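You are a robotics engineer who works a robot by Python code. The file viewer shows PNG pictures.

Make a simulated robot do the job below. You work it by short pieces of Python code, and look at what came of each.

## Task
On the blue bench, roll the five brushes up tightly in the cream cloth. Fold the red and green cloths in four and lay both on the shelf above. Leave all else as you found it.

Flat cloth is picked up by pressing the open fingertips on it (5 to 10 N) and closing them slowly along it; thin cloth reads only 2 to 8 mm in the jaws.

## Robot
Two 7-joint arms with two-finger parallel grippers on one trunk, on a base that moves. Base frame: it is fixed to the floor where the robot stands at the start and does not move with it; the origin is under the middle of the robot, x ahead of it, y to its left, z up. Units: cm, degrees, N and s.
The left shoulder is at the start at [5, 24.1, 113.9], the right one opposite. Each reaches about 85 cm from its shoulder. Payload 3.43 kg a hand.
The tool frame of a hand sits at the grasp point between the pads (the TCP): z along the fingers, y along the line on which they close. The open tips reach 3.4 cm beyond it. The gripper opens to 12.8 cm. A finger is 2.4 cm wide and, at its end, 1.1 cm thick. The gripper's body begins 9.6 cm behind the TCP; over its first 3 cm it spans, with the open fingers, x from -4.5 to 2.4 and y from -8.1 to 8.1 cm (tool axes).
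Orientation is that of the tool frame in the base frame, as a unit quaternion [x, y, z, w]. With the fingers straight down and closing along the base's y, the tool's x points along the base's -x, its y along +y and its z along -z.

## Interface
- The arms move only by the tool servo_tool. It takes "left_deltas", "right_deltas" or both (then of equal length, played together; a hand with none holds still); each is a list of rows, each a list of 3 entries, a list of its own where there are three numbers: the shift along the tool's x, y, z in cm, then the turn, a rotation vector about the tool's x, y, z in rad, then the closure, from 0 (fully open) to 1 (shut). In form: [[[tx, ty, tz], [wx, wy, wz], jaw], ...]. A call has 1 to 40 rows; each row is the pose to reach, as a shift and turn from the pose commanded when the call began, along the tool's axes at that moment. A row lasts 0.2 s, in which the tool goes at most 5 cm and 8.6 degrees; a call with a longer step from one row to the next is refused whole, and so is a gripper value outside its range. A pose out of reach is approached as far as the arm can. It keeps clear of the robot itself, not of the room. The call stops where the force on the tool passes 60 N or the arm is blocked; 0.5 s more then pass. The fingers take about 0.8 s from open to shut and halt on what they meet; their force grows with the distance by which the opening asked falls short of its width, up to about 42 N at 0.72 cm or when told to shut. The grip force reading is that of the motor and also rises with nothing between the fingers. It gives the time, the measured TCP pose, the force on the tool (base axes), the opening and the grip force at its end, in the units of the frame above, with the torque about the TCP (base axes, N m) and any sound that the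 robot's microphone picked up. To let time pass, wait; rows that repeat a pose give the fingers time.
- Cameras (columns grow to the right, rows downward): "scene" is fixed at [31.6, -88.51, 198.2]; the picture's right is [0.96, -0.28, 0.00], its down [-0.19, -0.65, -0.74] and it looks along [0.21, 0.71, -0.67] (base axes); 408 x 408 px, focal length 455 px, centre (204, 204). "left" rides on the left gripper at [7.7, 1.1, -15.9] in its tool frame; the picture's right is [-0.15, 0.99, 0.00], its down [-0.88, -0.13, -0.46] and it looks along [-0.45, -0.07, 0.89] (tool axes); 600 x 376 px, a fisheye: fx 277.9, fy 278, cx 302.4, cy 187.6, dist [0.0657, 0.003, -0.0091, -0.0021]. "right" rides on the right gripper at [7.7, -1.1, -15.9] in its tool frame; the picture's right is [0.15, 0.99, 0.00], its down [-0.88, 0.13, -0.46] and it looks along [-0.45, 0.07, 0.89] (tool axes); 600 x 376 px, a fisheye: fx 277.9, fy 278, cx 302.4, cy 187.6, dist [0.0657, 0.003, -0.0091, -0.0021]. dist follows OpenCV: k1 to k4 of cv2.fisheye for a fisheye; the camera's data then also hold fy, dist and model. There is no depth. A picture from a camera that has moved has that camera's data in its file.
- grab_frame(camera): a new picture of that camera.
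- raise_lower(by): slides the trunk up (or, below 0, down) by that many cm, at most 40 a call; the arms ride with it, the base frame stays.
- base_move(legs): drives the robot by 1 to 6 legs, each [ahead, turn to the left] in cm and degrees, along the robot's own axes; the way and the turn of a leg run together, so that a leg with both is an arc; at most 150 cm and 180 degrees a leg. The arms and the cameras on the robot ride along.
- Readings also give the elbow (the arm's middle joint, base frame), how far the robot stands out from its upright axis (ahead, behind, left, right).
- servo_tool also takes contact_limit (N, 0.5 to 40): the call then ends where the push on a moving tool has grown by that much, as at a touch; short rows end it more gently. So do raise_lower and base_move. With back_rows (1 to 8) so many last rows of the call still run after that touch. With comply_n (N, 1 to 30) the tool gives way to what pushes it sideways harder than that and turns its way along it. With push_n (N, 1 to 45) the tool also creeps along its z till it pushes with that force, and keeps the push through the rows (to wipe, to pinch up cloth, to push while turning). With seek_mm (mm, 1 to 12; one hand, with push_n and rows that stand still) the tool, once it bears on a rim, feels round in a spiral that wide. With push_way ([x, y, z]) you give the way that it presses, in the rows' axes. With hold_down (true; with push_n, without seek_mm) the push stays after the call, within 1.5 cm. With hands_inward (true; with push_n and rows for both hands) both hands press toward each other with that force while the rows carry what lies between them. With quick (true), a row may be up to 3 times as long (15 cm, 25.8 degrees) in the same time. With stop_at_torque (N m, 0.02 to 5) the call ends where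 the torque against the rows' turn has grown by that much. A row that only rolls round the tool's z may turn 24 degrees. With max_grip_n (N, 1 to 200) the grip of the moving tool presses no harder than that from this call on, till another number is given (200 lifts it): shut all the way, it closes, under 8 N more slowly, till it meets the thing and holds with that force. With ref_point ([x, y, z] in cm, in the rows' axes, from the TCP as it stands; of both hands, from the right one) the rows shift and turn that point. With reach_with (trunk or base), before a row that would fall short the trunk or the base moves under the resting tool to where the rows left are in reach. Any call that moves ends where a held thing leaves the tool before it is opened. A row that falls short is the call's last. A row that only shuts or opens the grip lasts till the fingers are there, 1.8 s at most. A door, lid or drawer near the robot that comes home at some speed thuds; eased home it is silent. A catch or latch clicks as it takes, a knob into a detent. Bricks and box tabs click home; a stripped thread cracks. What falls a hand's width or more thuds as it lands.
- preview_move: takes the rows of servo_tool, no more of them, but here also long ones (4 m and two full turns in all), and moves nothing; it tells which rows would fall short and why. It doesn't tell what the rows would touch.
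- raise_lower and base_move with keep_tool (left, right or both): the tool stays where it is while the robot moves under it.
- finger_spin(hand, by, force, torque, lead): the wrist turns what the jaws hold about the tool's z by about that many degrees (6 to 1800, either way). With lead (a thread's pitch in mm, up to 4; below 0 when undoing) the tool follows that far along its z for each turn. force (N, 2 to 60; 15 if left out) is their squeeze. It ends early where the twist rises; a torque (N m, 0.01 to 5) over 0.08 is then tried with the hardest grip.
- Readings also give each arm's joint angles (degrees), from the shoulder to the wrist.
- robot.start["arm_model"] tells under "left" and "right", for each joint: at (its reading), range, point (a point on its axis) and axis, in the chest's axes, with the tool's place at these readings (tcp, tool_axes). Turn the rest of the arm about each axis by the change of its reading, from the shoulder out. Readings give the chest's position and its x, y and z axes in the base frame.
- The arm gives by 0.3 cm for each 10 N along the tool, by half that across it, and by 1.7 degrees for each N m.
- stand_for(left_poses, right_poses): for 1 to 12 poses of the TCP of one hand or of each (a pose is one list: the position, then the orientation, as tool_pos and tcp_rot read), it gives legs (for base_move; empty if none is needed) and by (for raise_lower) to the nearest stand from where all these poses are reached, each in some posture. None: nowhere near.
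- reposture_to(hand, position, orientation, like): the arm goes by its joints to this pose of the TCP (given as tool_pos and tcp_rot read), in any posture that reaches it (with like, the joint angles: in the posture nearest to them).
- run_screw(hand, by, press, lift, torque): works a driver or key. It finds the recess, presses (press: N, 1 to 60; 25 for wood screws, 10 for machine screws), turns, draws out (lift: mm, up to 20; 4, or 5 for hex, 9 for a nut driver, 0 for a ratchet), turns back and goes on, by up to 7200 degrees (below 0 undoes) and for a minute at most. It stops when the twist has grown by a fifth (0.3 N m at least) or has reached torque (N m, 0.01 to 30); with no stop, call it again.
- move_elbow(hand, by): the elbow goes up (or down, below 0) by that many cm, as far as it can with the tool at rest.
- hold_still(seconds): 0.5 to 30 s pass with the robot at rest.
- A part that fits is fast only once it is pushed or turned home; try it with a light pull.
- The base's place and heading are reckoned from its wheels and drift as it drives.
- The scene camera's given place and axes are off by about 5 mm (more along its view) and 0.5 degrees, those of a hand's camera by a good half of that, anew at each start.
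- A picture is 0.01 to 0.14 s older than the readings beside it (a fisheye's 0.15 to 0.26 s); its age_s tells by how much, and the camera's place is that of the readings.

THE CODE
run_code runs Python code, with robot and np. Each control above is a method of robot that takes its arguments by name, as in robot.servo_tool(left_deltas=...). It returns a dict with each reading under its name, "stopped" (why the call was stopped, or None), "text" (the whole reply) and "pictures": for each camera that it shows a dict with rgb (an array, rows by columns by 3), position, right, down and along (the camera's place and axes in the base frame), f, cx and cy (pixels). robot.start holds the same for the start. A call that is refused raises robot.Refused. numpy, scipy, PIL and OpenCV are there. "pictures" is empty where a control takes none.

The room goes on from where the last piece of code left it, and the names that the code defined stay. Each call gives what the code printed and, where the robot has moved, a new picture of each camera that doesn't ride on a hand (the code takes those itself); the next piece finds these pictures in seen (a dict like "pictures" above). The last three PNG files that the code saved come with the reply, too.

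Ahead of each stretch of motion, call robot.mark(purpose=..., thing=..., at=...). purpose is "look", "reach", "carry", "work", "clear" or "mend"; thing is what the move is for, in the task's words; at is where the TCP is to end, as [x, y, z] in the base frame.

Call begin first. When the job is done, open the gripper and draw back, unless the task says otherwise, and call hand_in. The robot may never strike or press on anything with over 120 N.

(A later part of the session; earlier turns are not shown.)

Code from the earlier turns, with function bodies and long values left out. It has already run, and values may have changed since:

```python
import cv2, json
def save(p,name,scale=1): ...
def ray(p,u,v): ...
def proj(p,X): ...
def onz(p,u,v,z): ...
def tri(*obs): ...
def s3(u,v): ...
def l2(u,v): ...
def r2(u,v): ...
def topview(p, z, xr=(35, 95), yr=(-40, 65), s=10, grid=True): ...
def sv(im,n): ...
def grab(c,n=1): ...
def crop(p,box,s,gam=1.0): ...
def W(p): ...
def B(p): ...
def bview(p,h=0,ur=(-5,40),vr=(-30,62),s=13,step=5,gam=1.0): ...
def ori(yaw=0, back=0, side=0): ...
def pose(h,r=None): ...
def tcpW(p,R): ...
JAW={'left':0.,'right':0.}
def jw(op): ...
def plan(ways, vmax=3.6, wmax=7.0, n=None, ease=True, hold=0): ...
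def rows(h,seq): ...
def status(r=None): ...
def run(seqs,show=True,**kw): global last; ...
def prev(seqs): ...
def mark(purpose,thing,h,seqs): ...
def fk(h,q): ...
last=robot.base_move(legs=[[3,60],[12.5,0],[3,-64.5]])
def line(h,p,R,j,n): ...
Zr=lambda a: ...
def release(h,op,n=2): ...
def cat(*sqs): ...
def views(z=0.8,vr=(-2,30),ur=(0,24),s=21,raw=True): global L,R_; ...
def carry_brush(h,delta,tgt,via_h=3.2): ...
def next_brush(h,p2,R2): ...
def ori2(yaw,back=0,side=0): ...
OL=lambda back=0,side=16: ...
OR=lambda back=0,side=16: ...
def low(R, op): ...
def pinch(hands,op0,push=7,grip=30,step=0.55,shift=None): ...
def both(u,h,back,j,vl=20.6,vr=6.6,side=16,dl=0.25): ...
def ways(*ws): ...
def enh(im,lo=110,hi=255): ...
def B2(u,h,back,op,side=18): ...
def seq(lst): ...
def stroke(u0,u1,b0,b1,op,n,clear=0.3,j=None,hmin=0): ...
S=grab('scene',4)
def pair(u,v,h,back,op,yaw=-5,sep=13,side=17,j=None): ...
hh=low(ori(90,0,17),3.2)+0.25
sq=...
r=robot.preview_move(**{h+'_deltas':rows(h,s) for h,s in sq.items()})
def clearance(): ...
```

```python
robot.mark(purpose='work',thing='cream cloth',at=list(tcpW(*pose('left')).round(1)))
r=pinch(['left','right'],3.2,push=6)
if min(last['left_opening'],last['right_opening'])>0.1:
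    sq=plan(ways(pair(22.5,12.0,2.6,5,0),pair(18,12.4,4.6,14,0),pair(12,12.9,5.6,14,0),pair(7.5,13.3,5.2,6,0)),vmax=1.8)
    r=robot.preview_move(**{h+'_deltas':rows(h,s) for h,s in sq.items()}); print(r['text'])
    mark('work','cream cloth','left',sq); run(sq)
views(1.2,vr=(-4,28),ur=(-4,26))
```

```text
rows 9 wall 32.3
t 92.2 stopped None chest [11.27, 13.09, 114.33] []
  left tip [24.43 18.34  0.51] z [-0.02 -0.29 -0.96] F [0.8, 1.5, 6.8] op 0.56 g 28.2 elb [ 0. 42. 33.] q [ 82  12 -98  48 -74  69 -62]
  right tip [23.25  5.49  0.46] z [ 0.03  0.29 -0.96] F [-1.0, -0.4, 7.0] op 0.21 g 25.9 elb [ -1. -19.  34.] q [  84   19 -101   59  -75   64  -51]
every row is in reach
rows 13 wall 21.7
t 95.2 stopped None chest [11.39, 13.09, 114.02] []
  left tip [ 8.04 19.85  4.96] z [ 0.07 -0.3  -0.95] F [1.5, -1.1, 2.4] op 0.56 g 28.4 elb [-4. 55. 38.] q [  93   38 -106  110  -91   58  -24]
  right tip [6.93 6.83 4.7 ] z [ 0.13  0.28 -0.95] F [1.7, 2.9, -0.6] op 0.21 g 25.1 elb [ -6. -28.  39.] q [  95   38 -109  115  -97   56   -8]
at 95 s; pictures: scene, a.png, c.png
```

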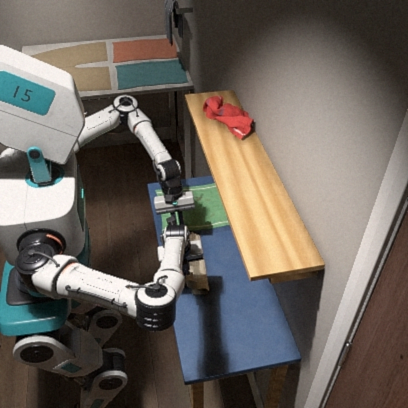

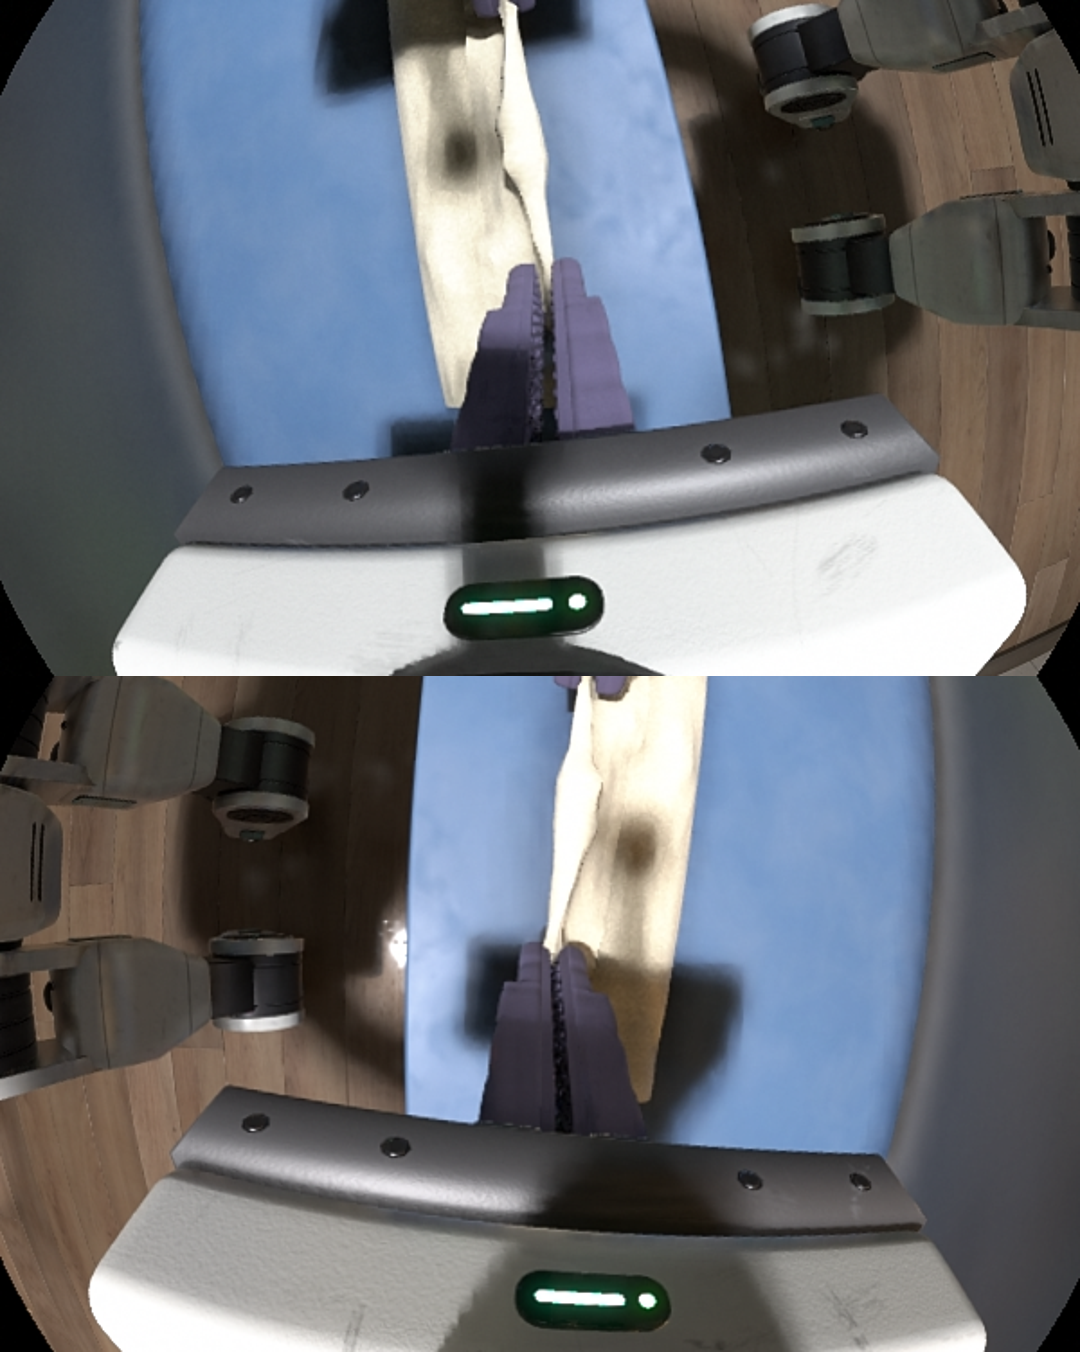

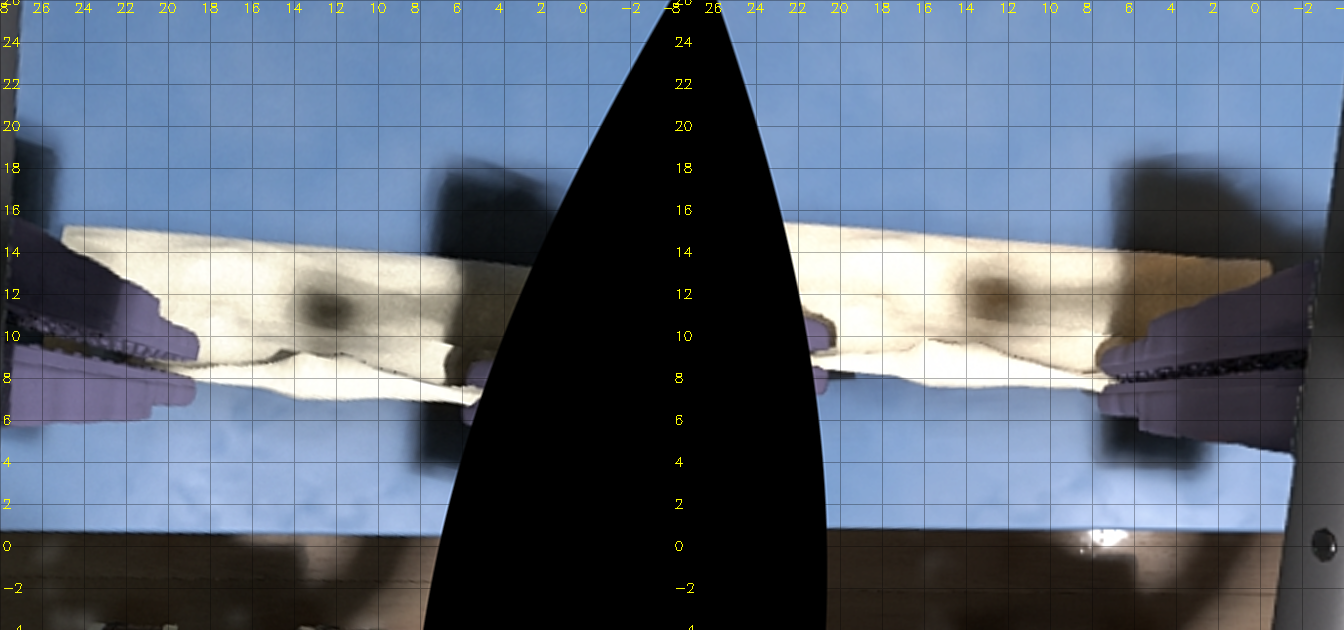

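```python
sq=plan(ways(pair(5.9,13.45,3.6,6,0),pair(4.9,13.5,1.9,6,0)),vmax=1.2)
mark('work','cream cloth','left',sq)
for h in sq: sq[h]+=[(sq[h][-1][0],sq[h][-1][1],jw(1.6))]
run(sq,show=False)
sq=plan(ways(pair(2.4,13.7,1.5,6,1.6),pair(2.4,13.7,3.8,6,2.5),pair(7,13.3,5.5,8,3.0)),vmax=2.0)
mark('clear','cream cloth','left',sq); run(sq)
views(1.2,vr=(-4,28),ur=(-4,26))
```

```text
rows 7 wall 7.5
t 98.9 stopped None chest [11.4, 13.08, 114.25] []
  left tip [ 7.53 19.8   5.54] z [ 0.1  -0.3  -0.95] F [-0.9, 0.4, -0.1] op 2.97 g 0.2 elb [-5. 56. 38.] q [  94   39 -106  114  -94   58  -20]
  right tip [6.43 6.82 5.48] z [ 0.16  0.28 -0.95] F [0.1, 1.2, -1.0] op 2.94 g 0.2 elb [ -6. -29.  39.] q [  96   39 -109  118 -100   57   -5]
at 99 s; pictures: scene, a.png, c.png
```

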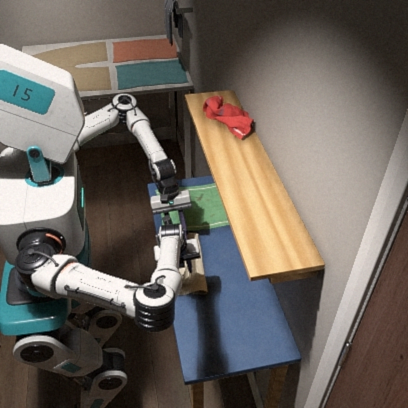

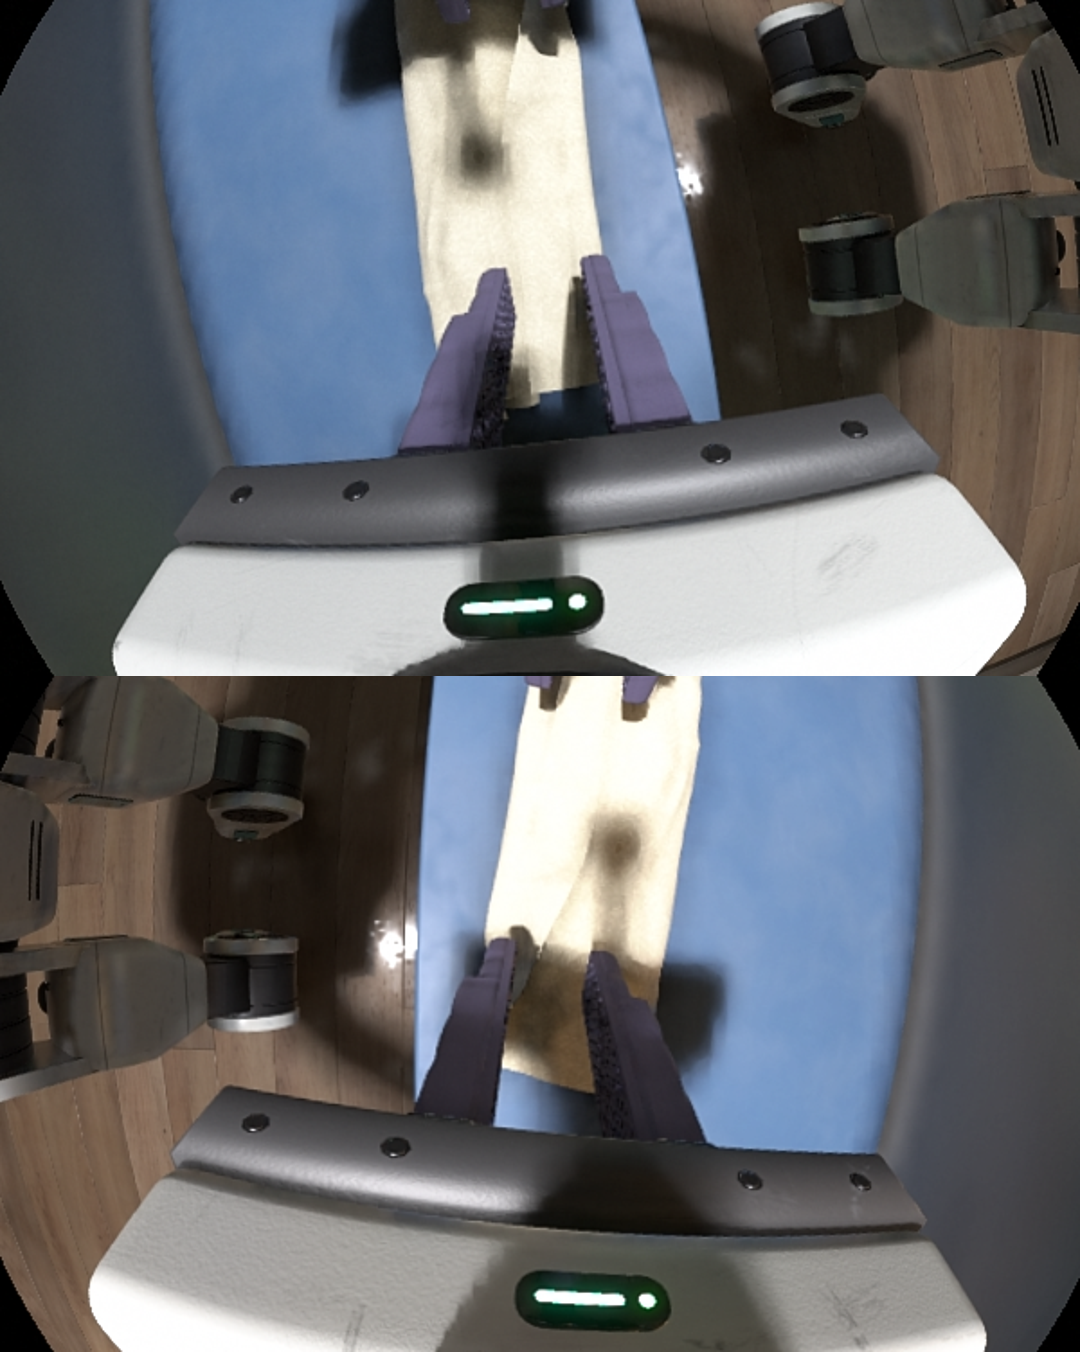

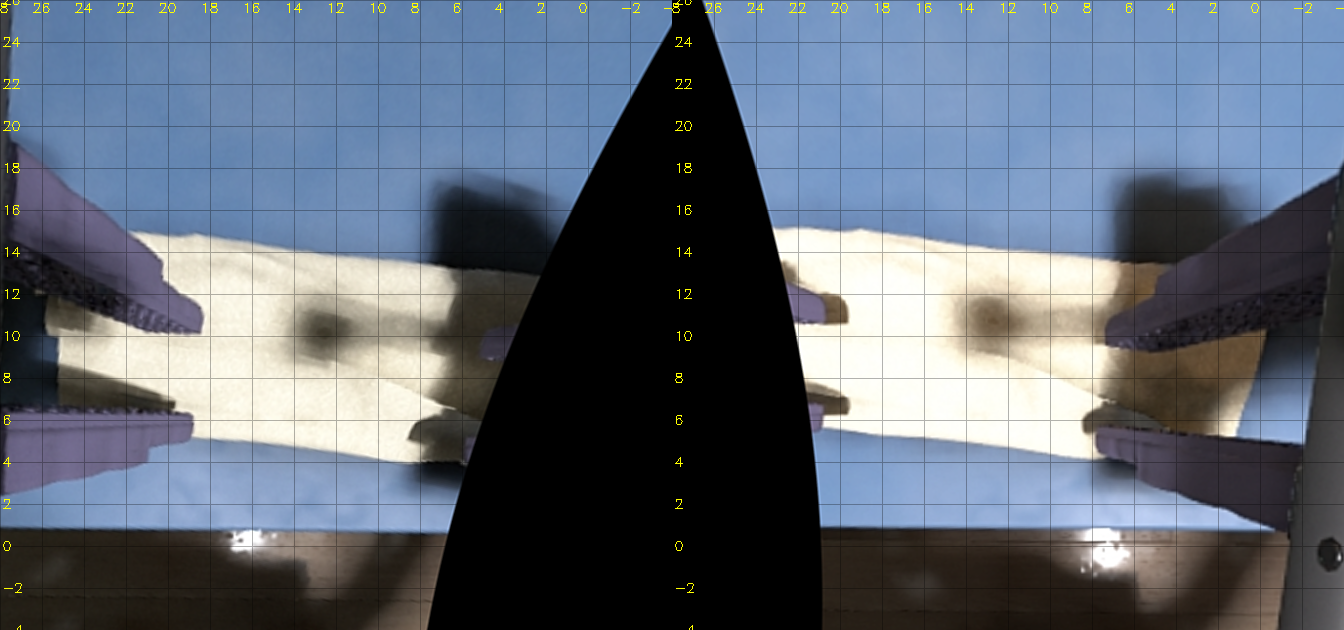

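```python
L=grab('left',6); R_=grab('right',6)
def hp(im,sig=25,k=3.0):
    g=im.astype(np.float32); b=cv2.GaussianBlur(g,(0,0),sig); return np.clip(150+0.25*(b-150)+k*(g-b),0,255).astype(np.uint8)
a=bview(L,0.8,vr=(-2,28),ur=(1,17),s=40,step=2); b=bview(R_,0.8,vr=(-2,28),ur=(1,17),s=40,step=2)
sv(np.vstack([enh(a,170,255),enh(b,60,255)[...,[2,2,2]]]),'c.png')
S=grab('scene',6); sv(crop(S,(160,225,230,305),13,0.8),'b.png')
```

```text
at 99 s; pictures: c.png, b.png
```

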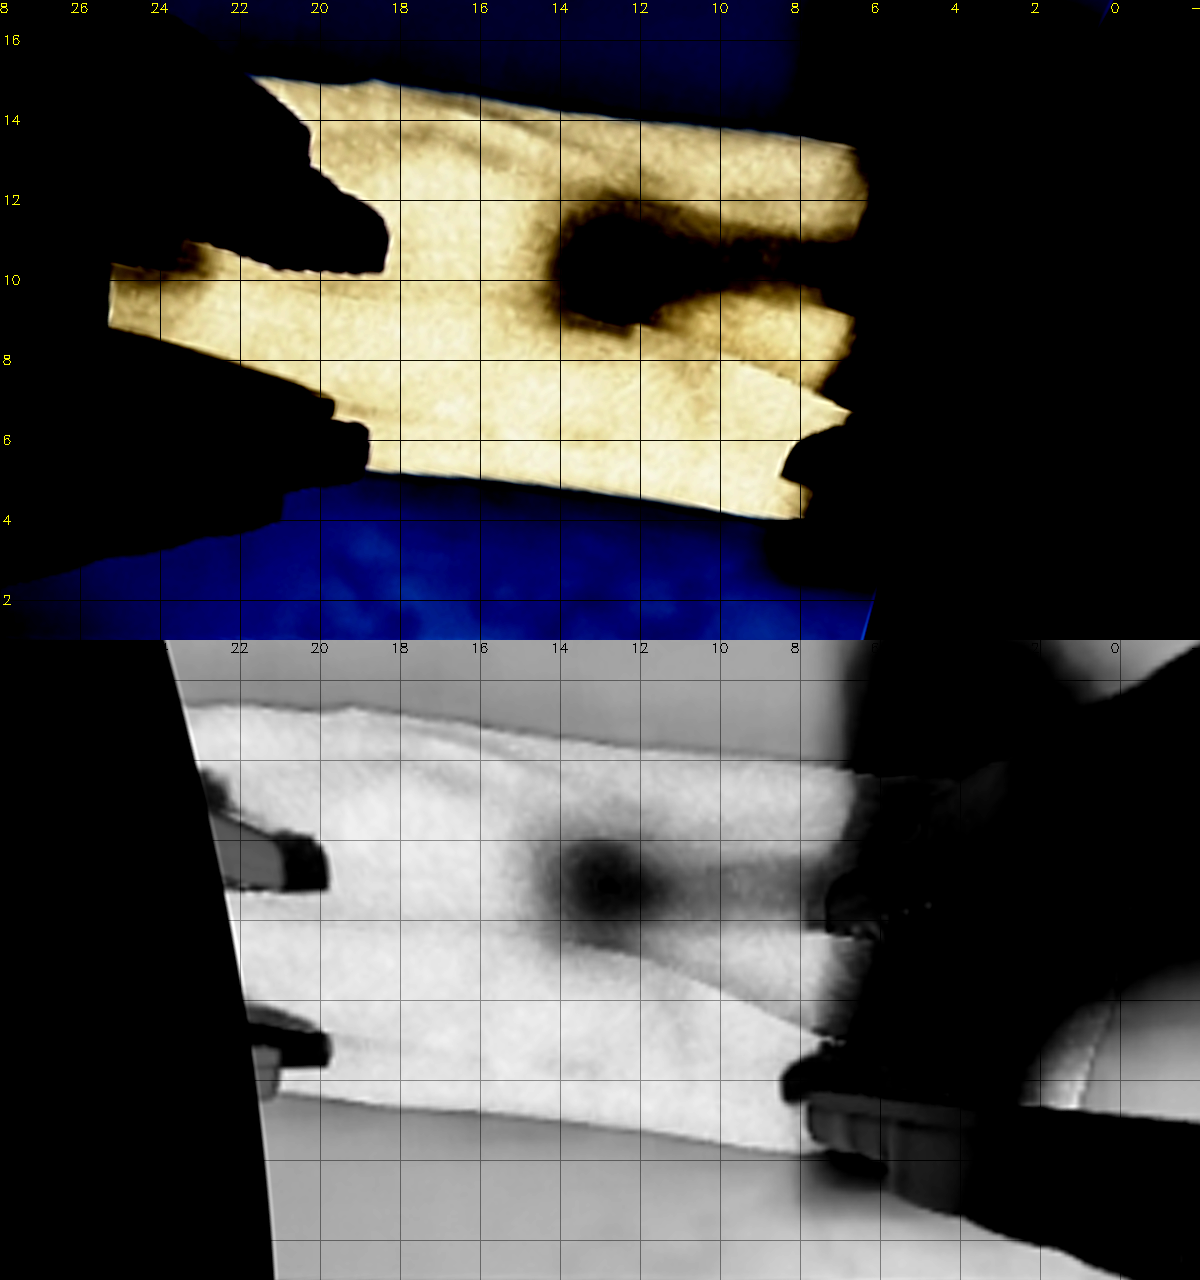

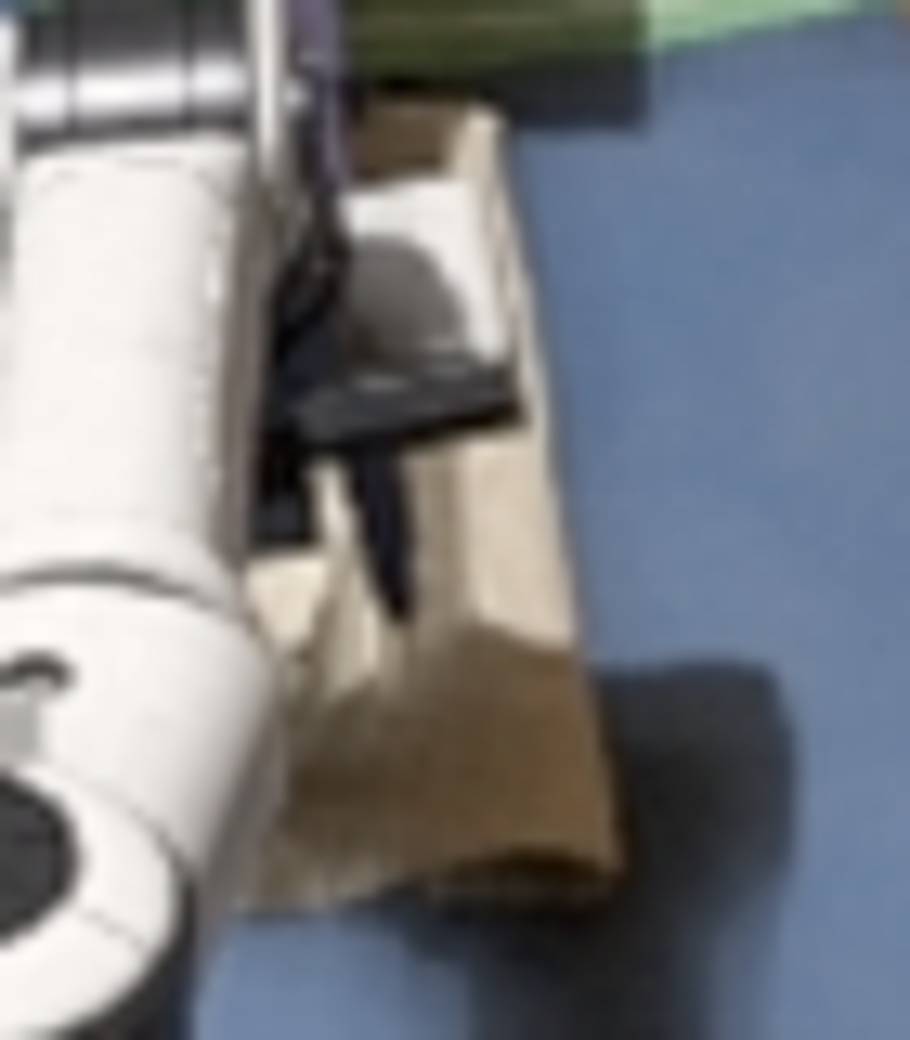

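```python
def ftip(uf,hc,v=15.2,back=-8,op=5,sep=11.8,side=18,yaw=-5):
    # far fingertip at uf with its lowest corner at hc
    R=ori(90,back,side); return pair(uf-(op/2+0.55)*np.cos(np.radians(back)),v,hc+low(R,op),back,op,yaw,sep,side)
sq=plan(ways(ftip(10.0,3.2),ftip(9.7,2.0),ftip(8.6,0.9),ftip(7.4,0.36),ftip(1.6,0.3,15.6),ftip(0.5,2.2,15.6),ftip(6,5,14.5,0,3)),vmax=1.3)
r=robot.preview_move(**{h+'_deltas':rows(h,s) for h,s in sq.items()}); print(r['text'])
mark('mend','cream cloth','left',sq); run(sq)
views(0.8,vr=(-4,28),ur=(-4,26))
```

```text
every row is in reach
rows 19 wall 18.0
t 103.2 stopped None chest [11.4, 13.08, 114.17] []
  left tip [ 4.51 20.34  5.29] z [-0.03 -0.31 -0.95] F [-0.5, 1.1, 0.5] op 3.04 g 0.1 elb [-5. 56. 38.] q [  93   40 -105  113  -86   60  -24]
  right tip [3.47 8.67 5.39] z [ 0.03  0.31 -0.95] F [-1.5, 0.9, -1.0] op 3.04 g 0.1 elb [ -5. -28.  39.] q [  96   37 -108  116  -90   57   -7]
at 103 s; pictures: scene, a.png, c.png
```

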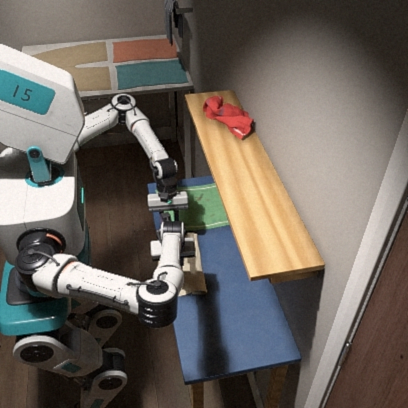

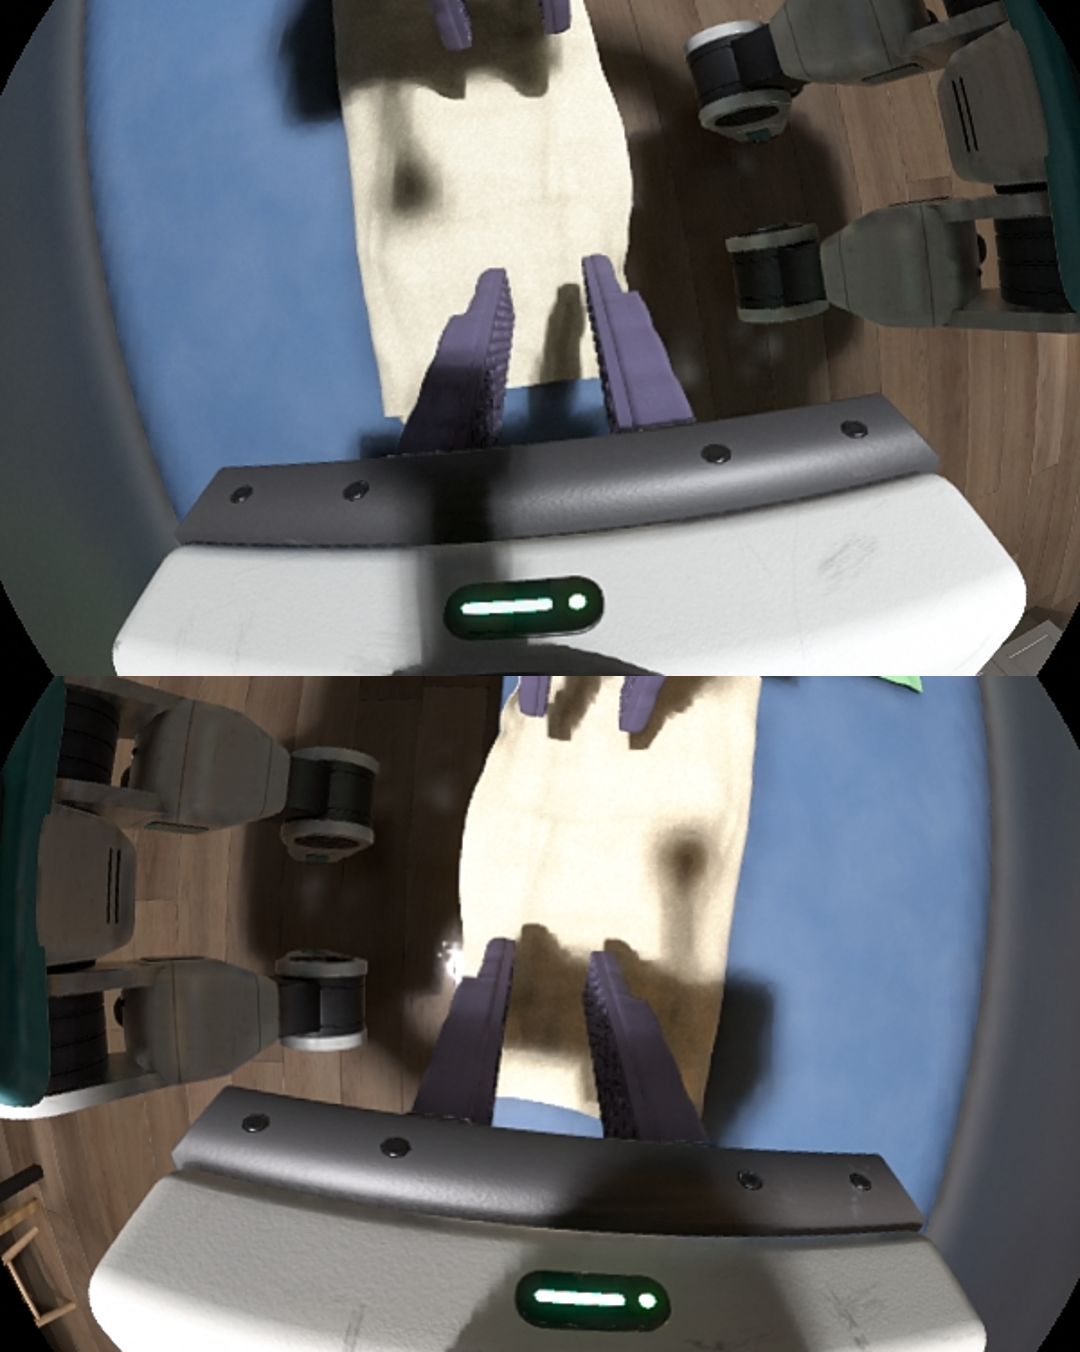

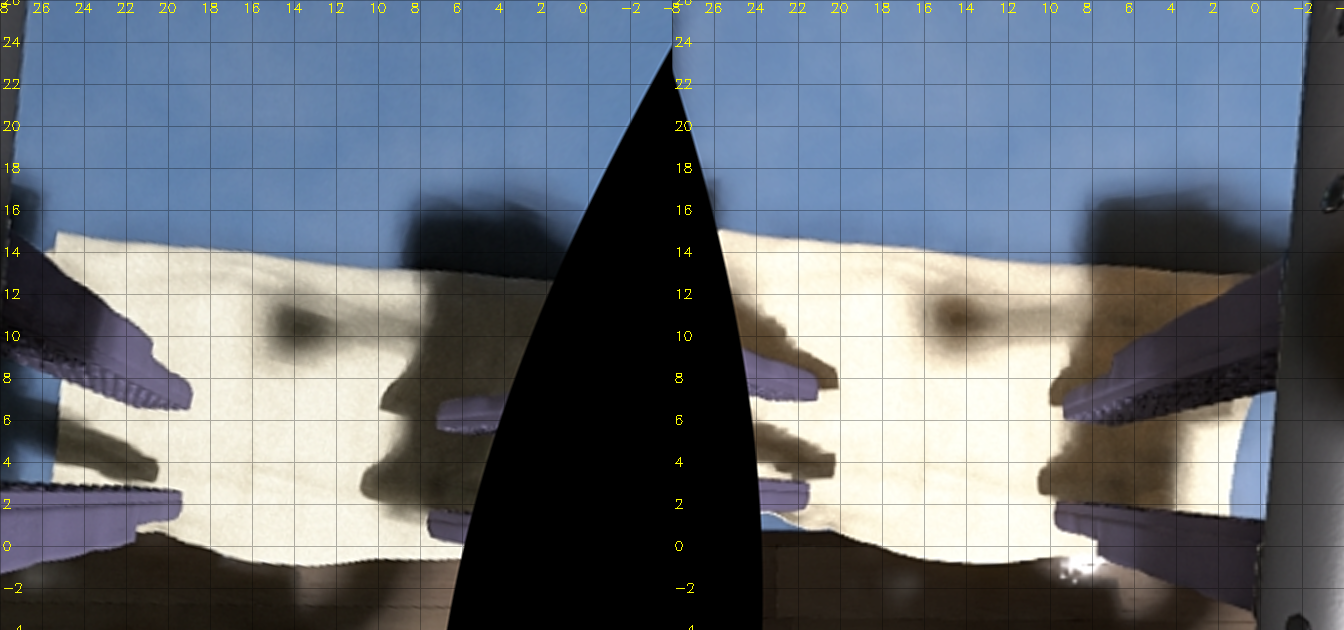

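```python
def RP2(u,h,v=13.1,back=0,op=2.4,yaw=-5): return pair(u,v,h,back,op,yaw,10.4,21)
sq=plan(ways(RP2(7.8,3.6,13.3),RP2(8.1,2.4,13.3)),vmax=2.0)
r=robot.preview_move(**{h+'_deltas':rows(h,s) for h,s in sq.items()}); print(r['text'])
mark('reach','cream cloth','left',sq); run(sq)
def rollstroke(dist,step=0.7,push=5,pre=4,yaw=-5):
    sq={}; d=Zr(yaw).apply([1,0,0]); n=int(round(abs(dist)/step))
    for h in ('left','right'):
        p,R=pose(h); sq[h]=[(p,R,JAW[h])]*pre+[(p+d*dist*k/n,R,JAW[h]) for k in range(1,n+1)]
    way=pose('left')[1].inv().apply([0,0,-1])
    mark('work','cream cloth','left',sq)
    return run(sq,push_n=push,push_way=[round(float(x),3) for x in way])
rollstroke(6.3)
views(1.2,vr=(-4,28),ur=(-2,28))
```

```text
every row is in reach
rows 5 wall 4.1
t 104.6 stopped None chest [11.34, 13.09, 114.18] []
  left tip [ 8.5  18.51  2.54] z [-0.02 -0.35 -0.94] F [-1.0, 0.7, 4.6] op 2.45 g 0.0 elb [-4. 54. 36.] q [  88   36 -104  102  -85   57  -31]
  right tip [7.62 8.11 2.57] z [ 0.04  0.36 -0.93] F [-0.8, 0.8, 1.4] op 2.45 g 0.0 elb [ -5. -28.  37.] q [  90   37 -108  107  -89   53  -18]
rows 13 wall 31.3
t 107.7 stopped None chest [11.32, 13.1, 114.17] []
  left tip [14.82 17.95  1.9 ] z [-0.03 -0.36 -0.93] F [-2.3, 1.8, 2.3] op 2.45 g 0.2 elb [-2. 51. 34.] q [  85   29 -101   84  -79   60  -44]
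  right tip [13.89  7.61  1.46] z [ 0.03  0.36 -0.93] F [-1.9, 1.3, 4.1] op 2.45 g 0.0 elb [ -4. -26.  35.] q [  87   32 -104   90  -82   55  -32]
at 108 s; pictures: scene, a.png, c.png
```

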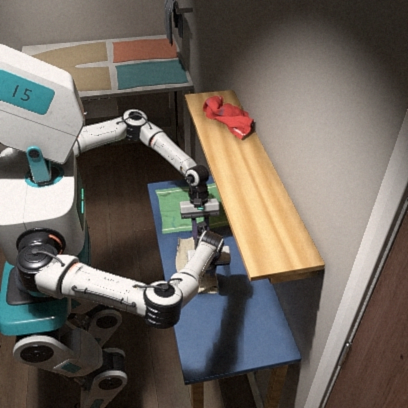

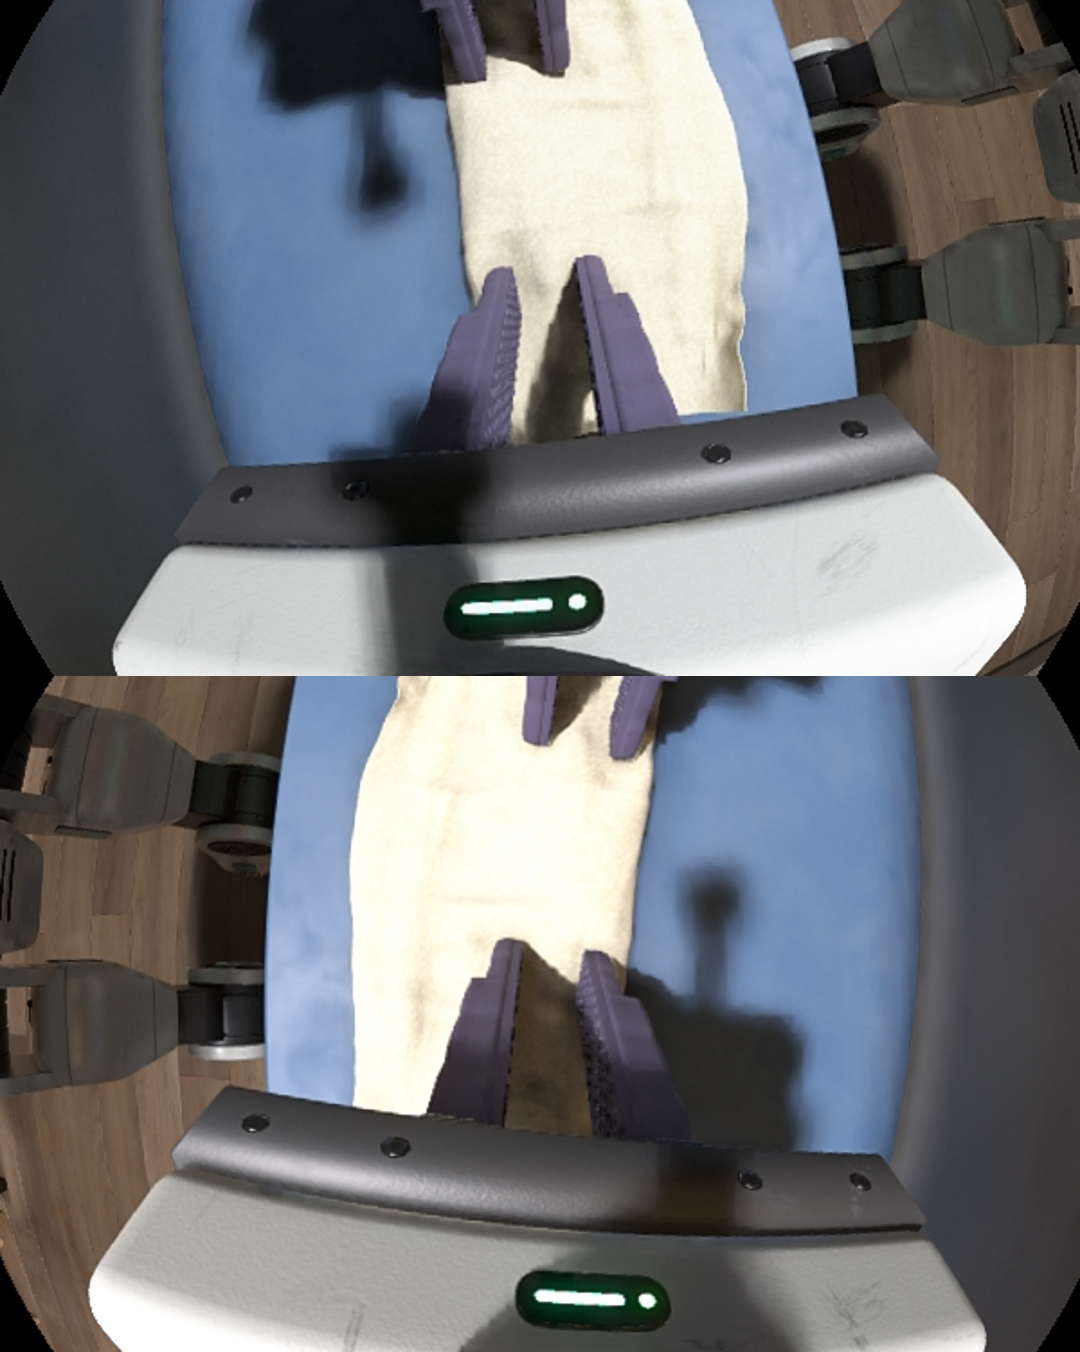

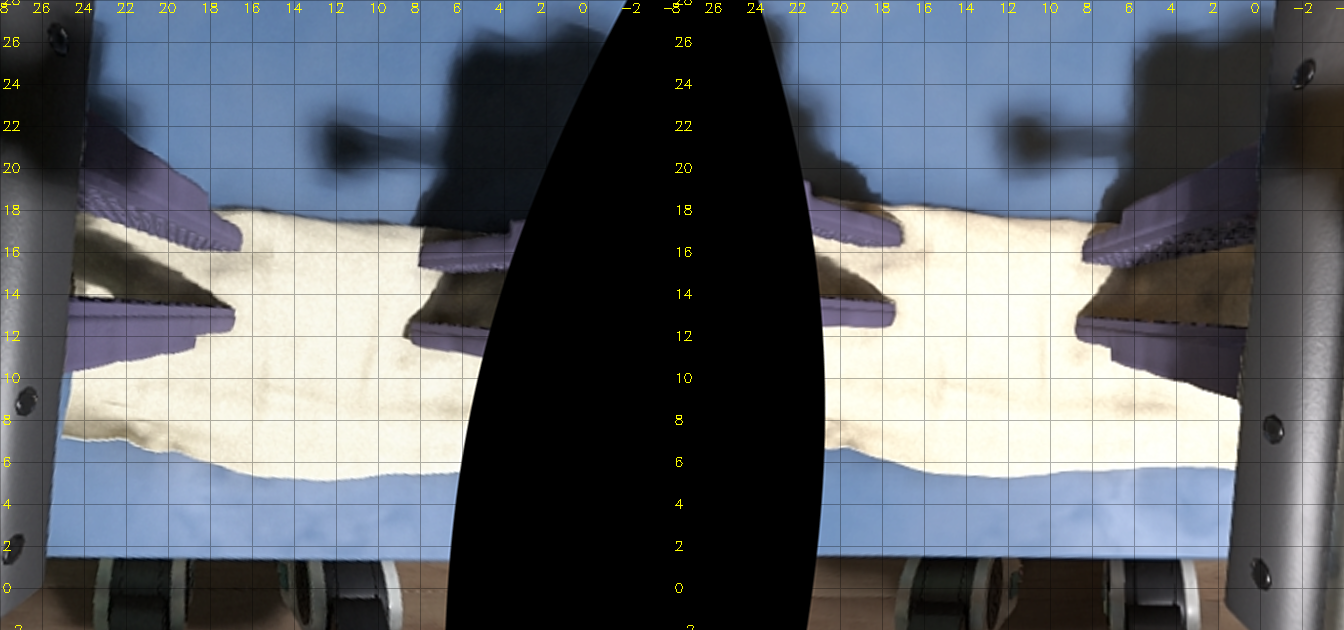

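```python
S=grab('scene',8); sv(crop(S,(180,250,240,305),18,0.6),'b.png')
sv(bview(S,0.8,vr=(-6,12),ur=(2,24),s=40,step=2,gam=0.6),'c.png')
```

```text
at 108 s; pictures: b.png, c.png
```

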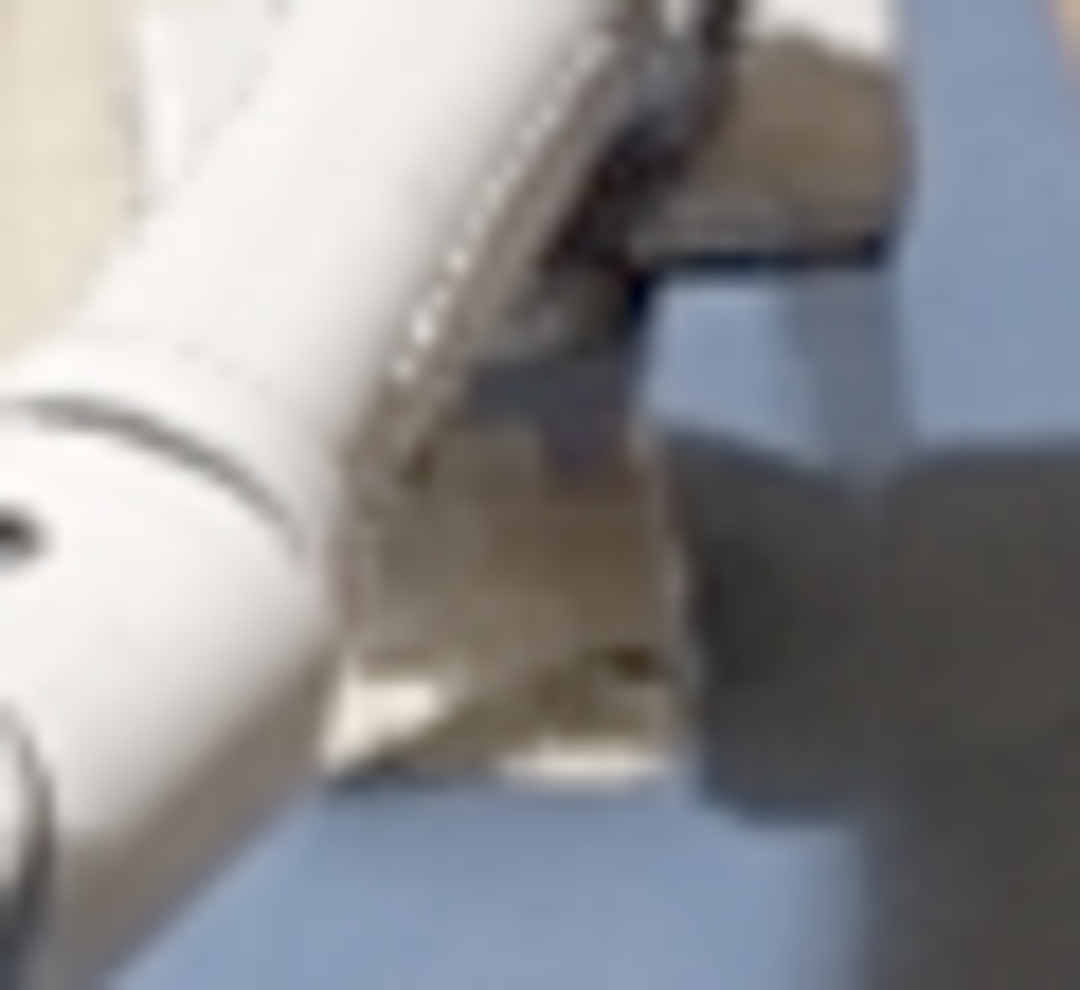

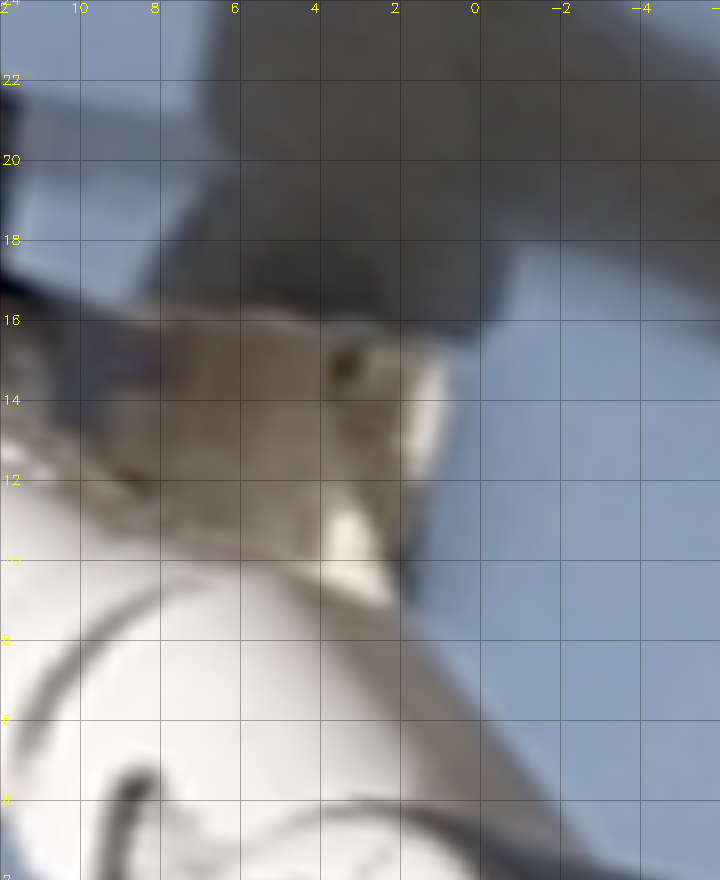

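```python
rollstroke(8.0,push=4.5,pre=0)
clearance()
views(1.2,vr=(-4,28),ur=(4,32))
S=grab('scene',8); sv(bview(S,0.8,vr=(-6,12),ur=(6,28),s=40,step=2,gam=0.6),'b.png')
```

```text
rows 11 wall 34.7
t 110.4 stopped None chest [11.31, 13.09, 114.17] []
  left tip [22.74 17.25  1.85] z [-0.03 -0.36 -0.93] F [-0.9, 2.9, 3.5] op 2.45 g 0.0 elb [-0. 45. 33.] q [ 82  17 -97  56 -73  67 -60]
  right tip [21.83  6.95  1.5 ] z [ 0.03  0.36 -0.93] F [-1.8, 0.7, 4.7] op 2.45 g 0.1 elb [ -2. -21.  34.] q [ 84  23 -99  66 -74  62 -48]
left fit [0.02 1.  ] elbow [-0. 45. 33.] wrist [23. 27. 27.] axis to shelf 8.3
right fit [0.08 1.  ] elbow [ -2. -21.  34.] wrist [21. -3. 27.] axis to shelf 8.9
at 110 s; pictures: scene, a.png, c.png, b.png
```

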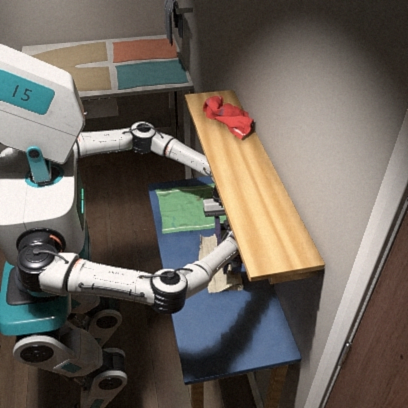

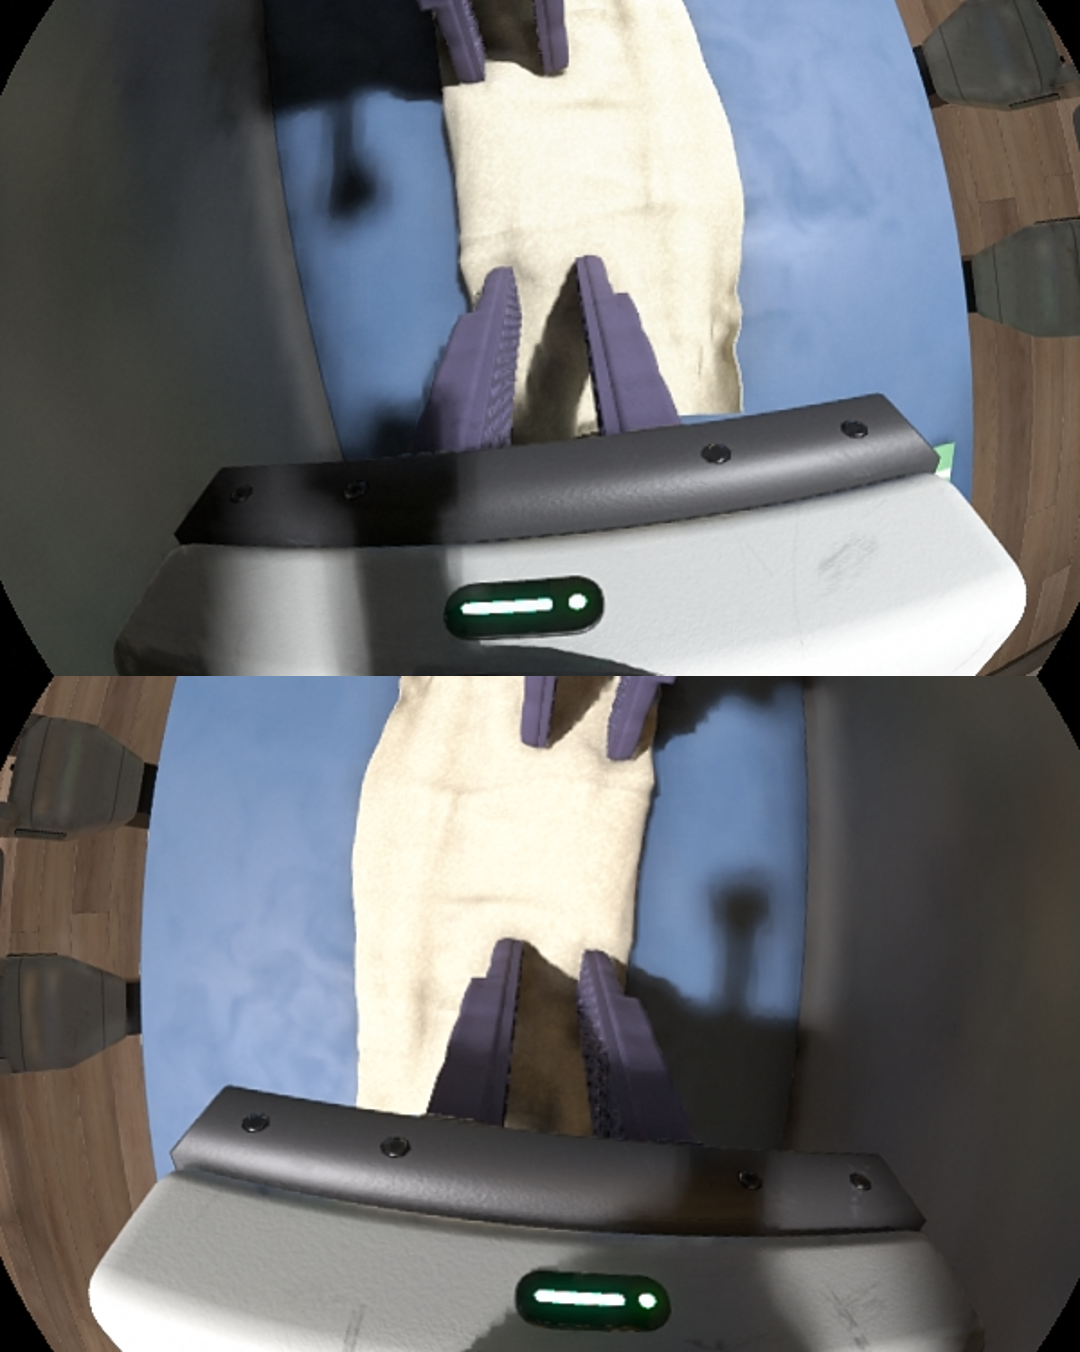

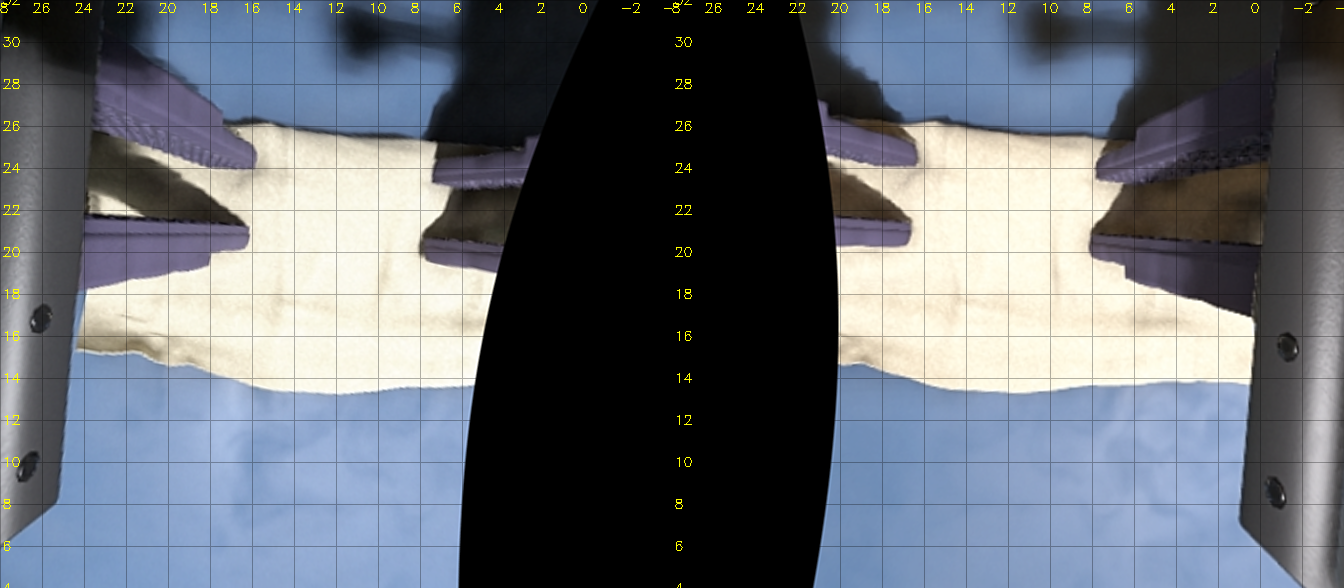

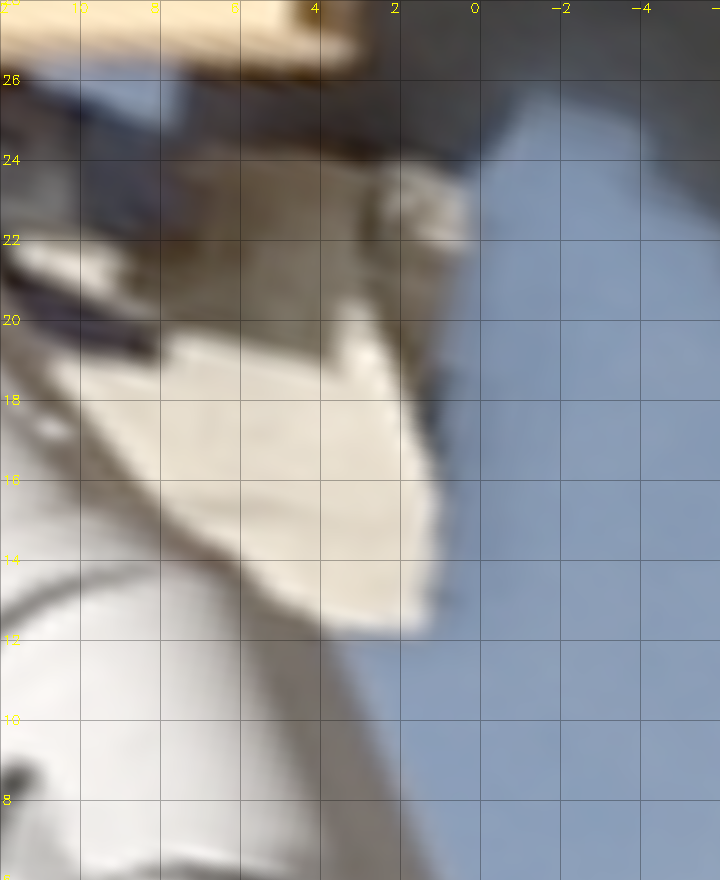

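```python
h0=0.3+low(ori(90,0,21),0)
sq=plan(ways(RP2(22.3,3.0,12.1,0,3.2),RP2(22.4,3.0,12.1,0,7.8)),vmax=1.5,hold=1)
mark('reach','cream cloth','left',sq); run(sq,show=False,max_grip_n=200)
sq=plan(ways(RP2(22.4,h0,12.1,0,7.8)),vmax=1.2); run(sq)
views(1.2,vr=(-4,28),ur=(4,32))
```

```text
rows 4 wall 5.4
t 113.0 stopped None chest [11.4, 13.08, 114.17] []
  left tip [22.88 17.23  0.71] z [-0.03 -0.36 -0.93] F [1.1, 0.0, 1.7] op 7.8 g 0.1 elb [ 0. 44. 32.] q [ 81  16 -96  54 -73  67 -61]
  right tip [21.97  6.98  0.69] z [ 0.03  0.35 -0.93] F [1.5, 1.2, 0.6] op 7.77 g 0.1 elb [ -2. -21.  33.] q [  83   22 -100   65  -75   62  -49]
at 113 s; pictures: scene, a.png, c.png
```

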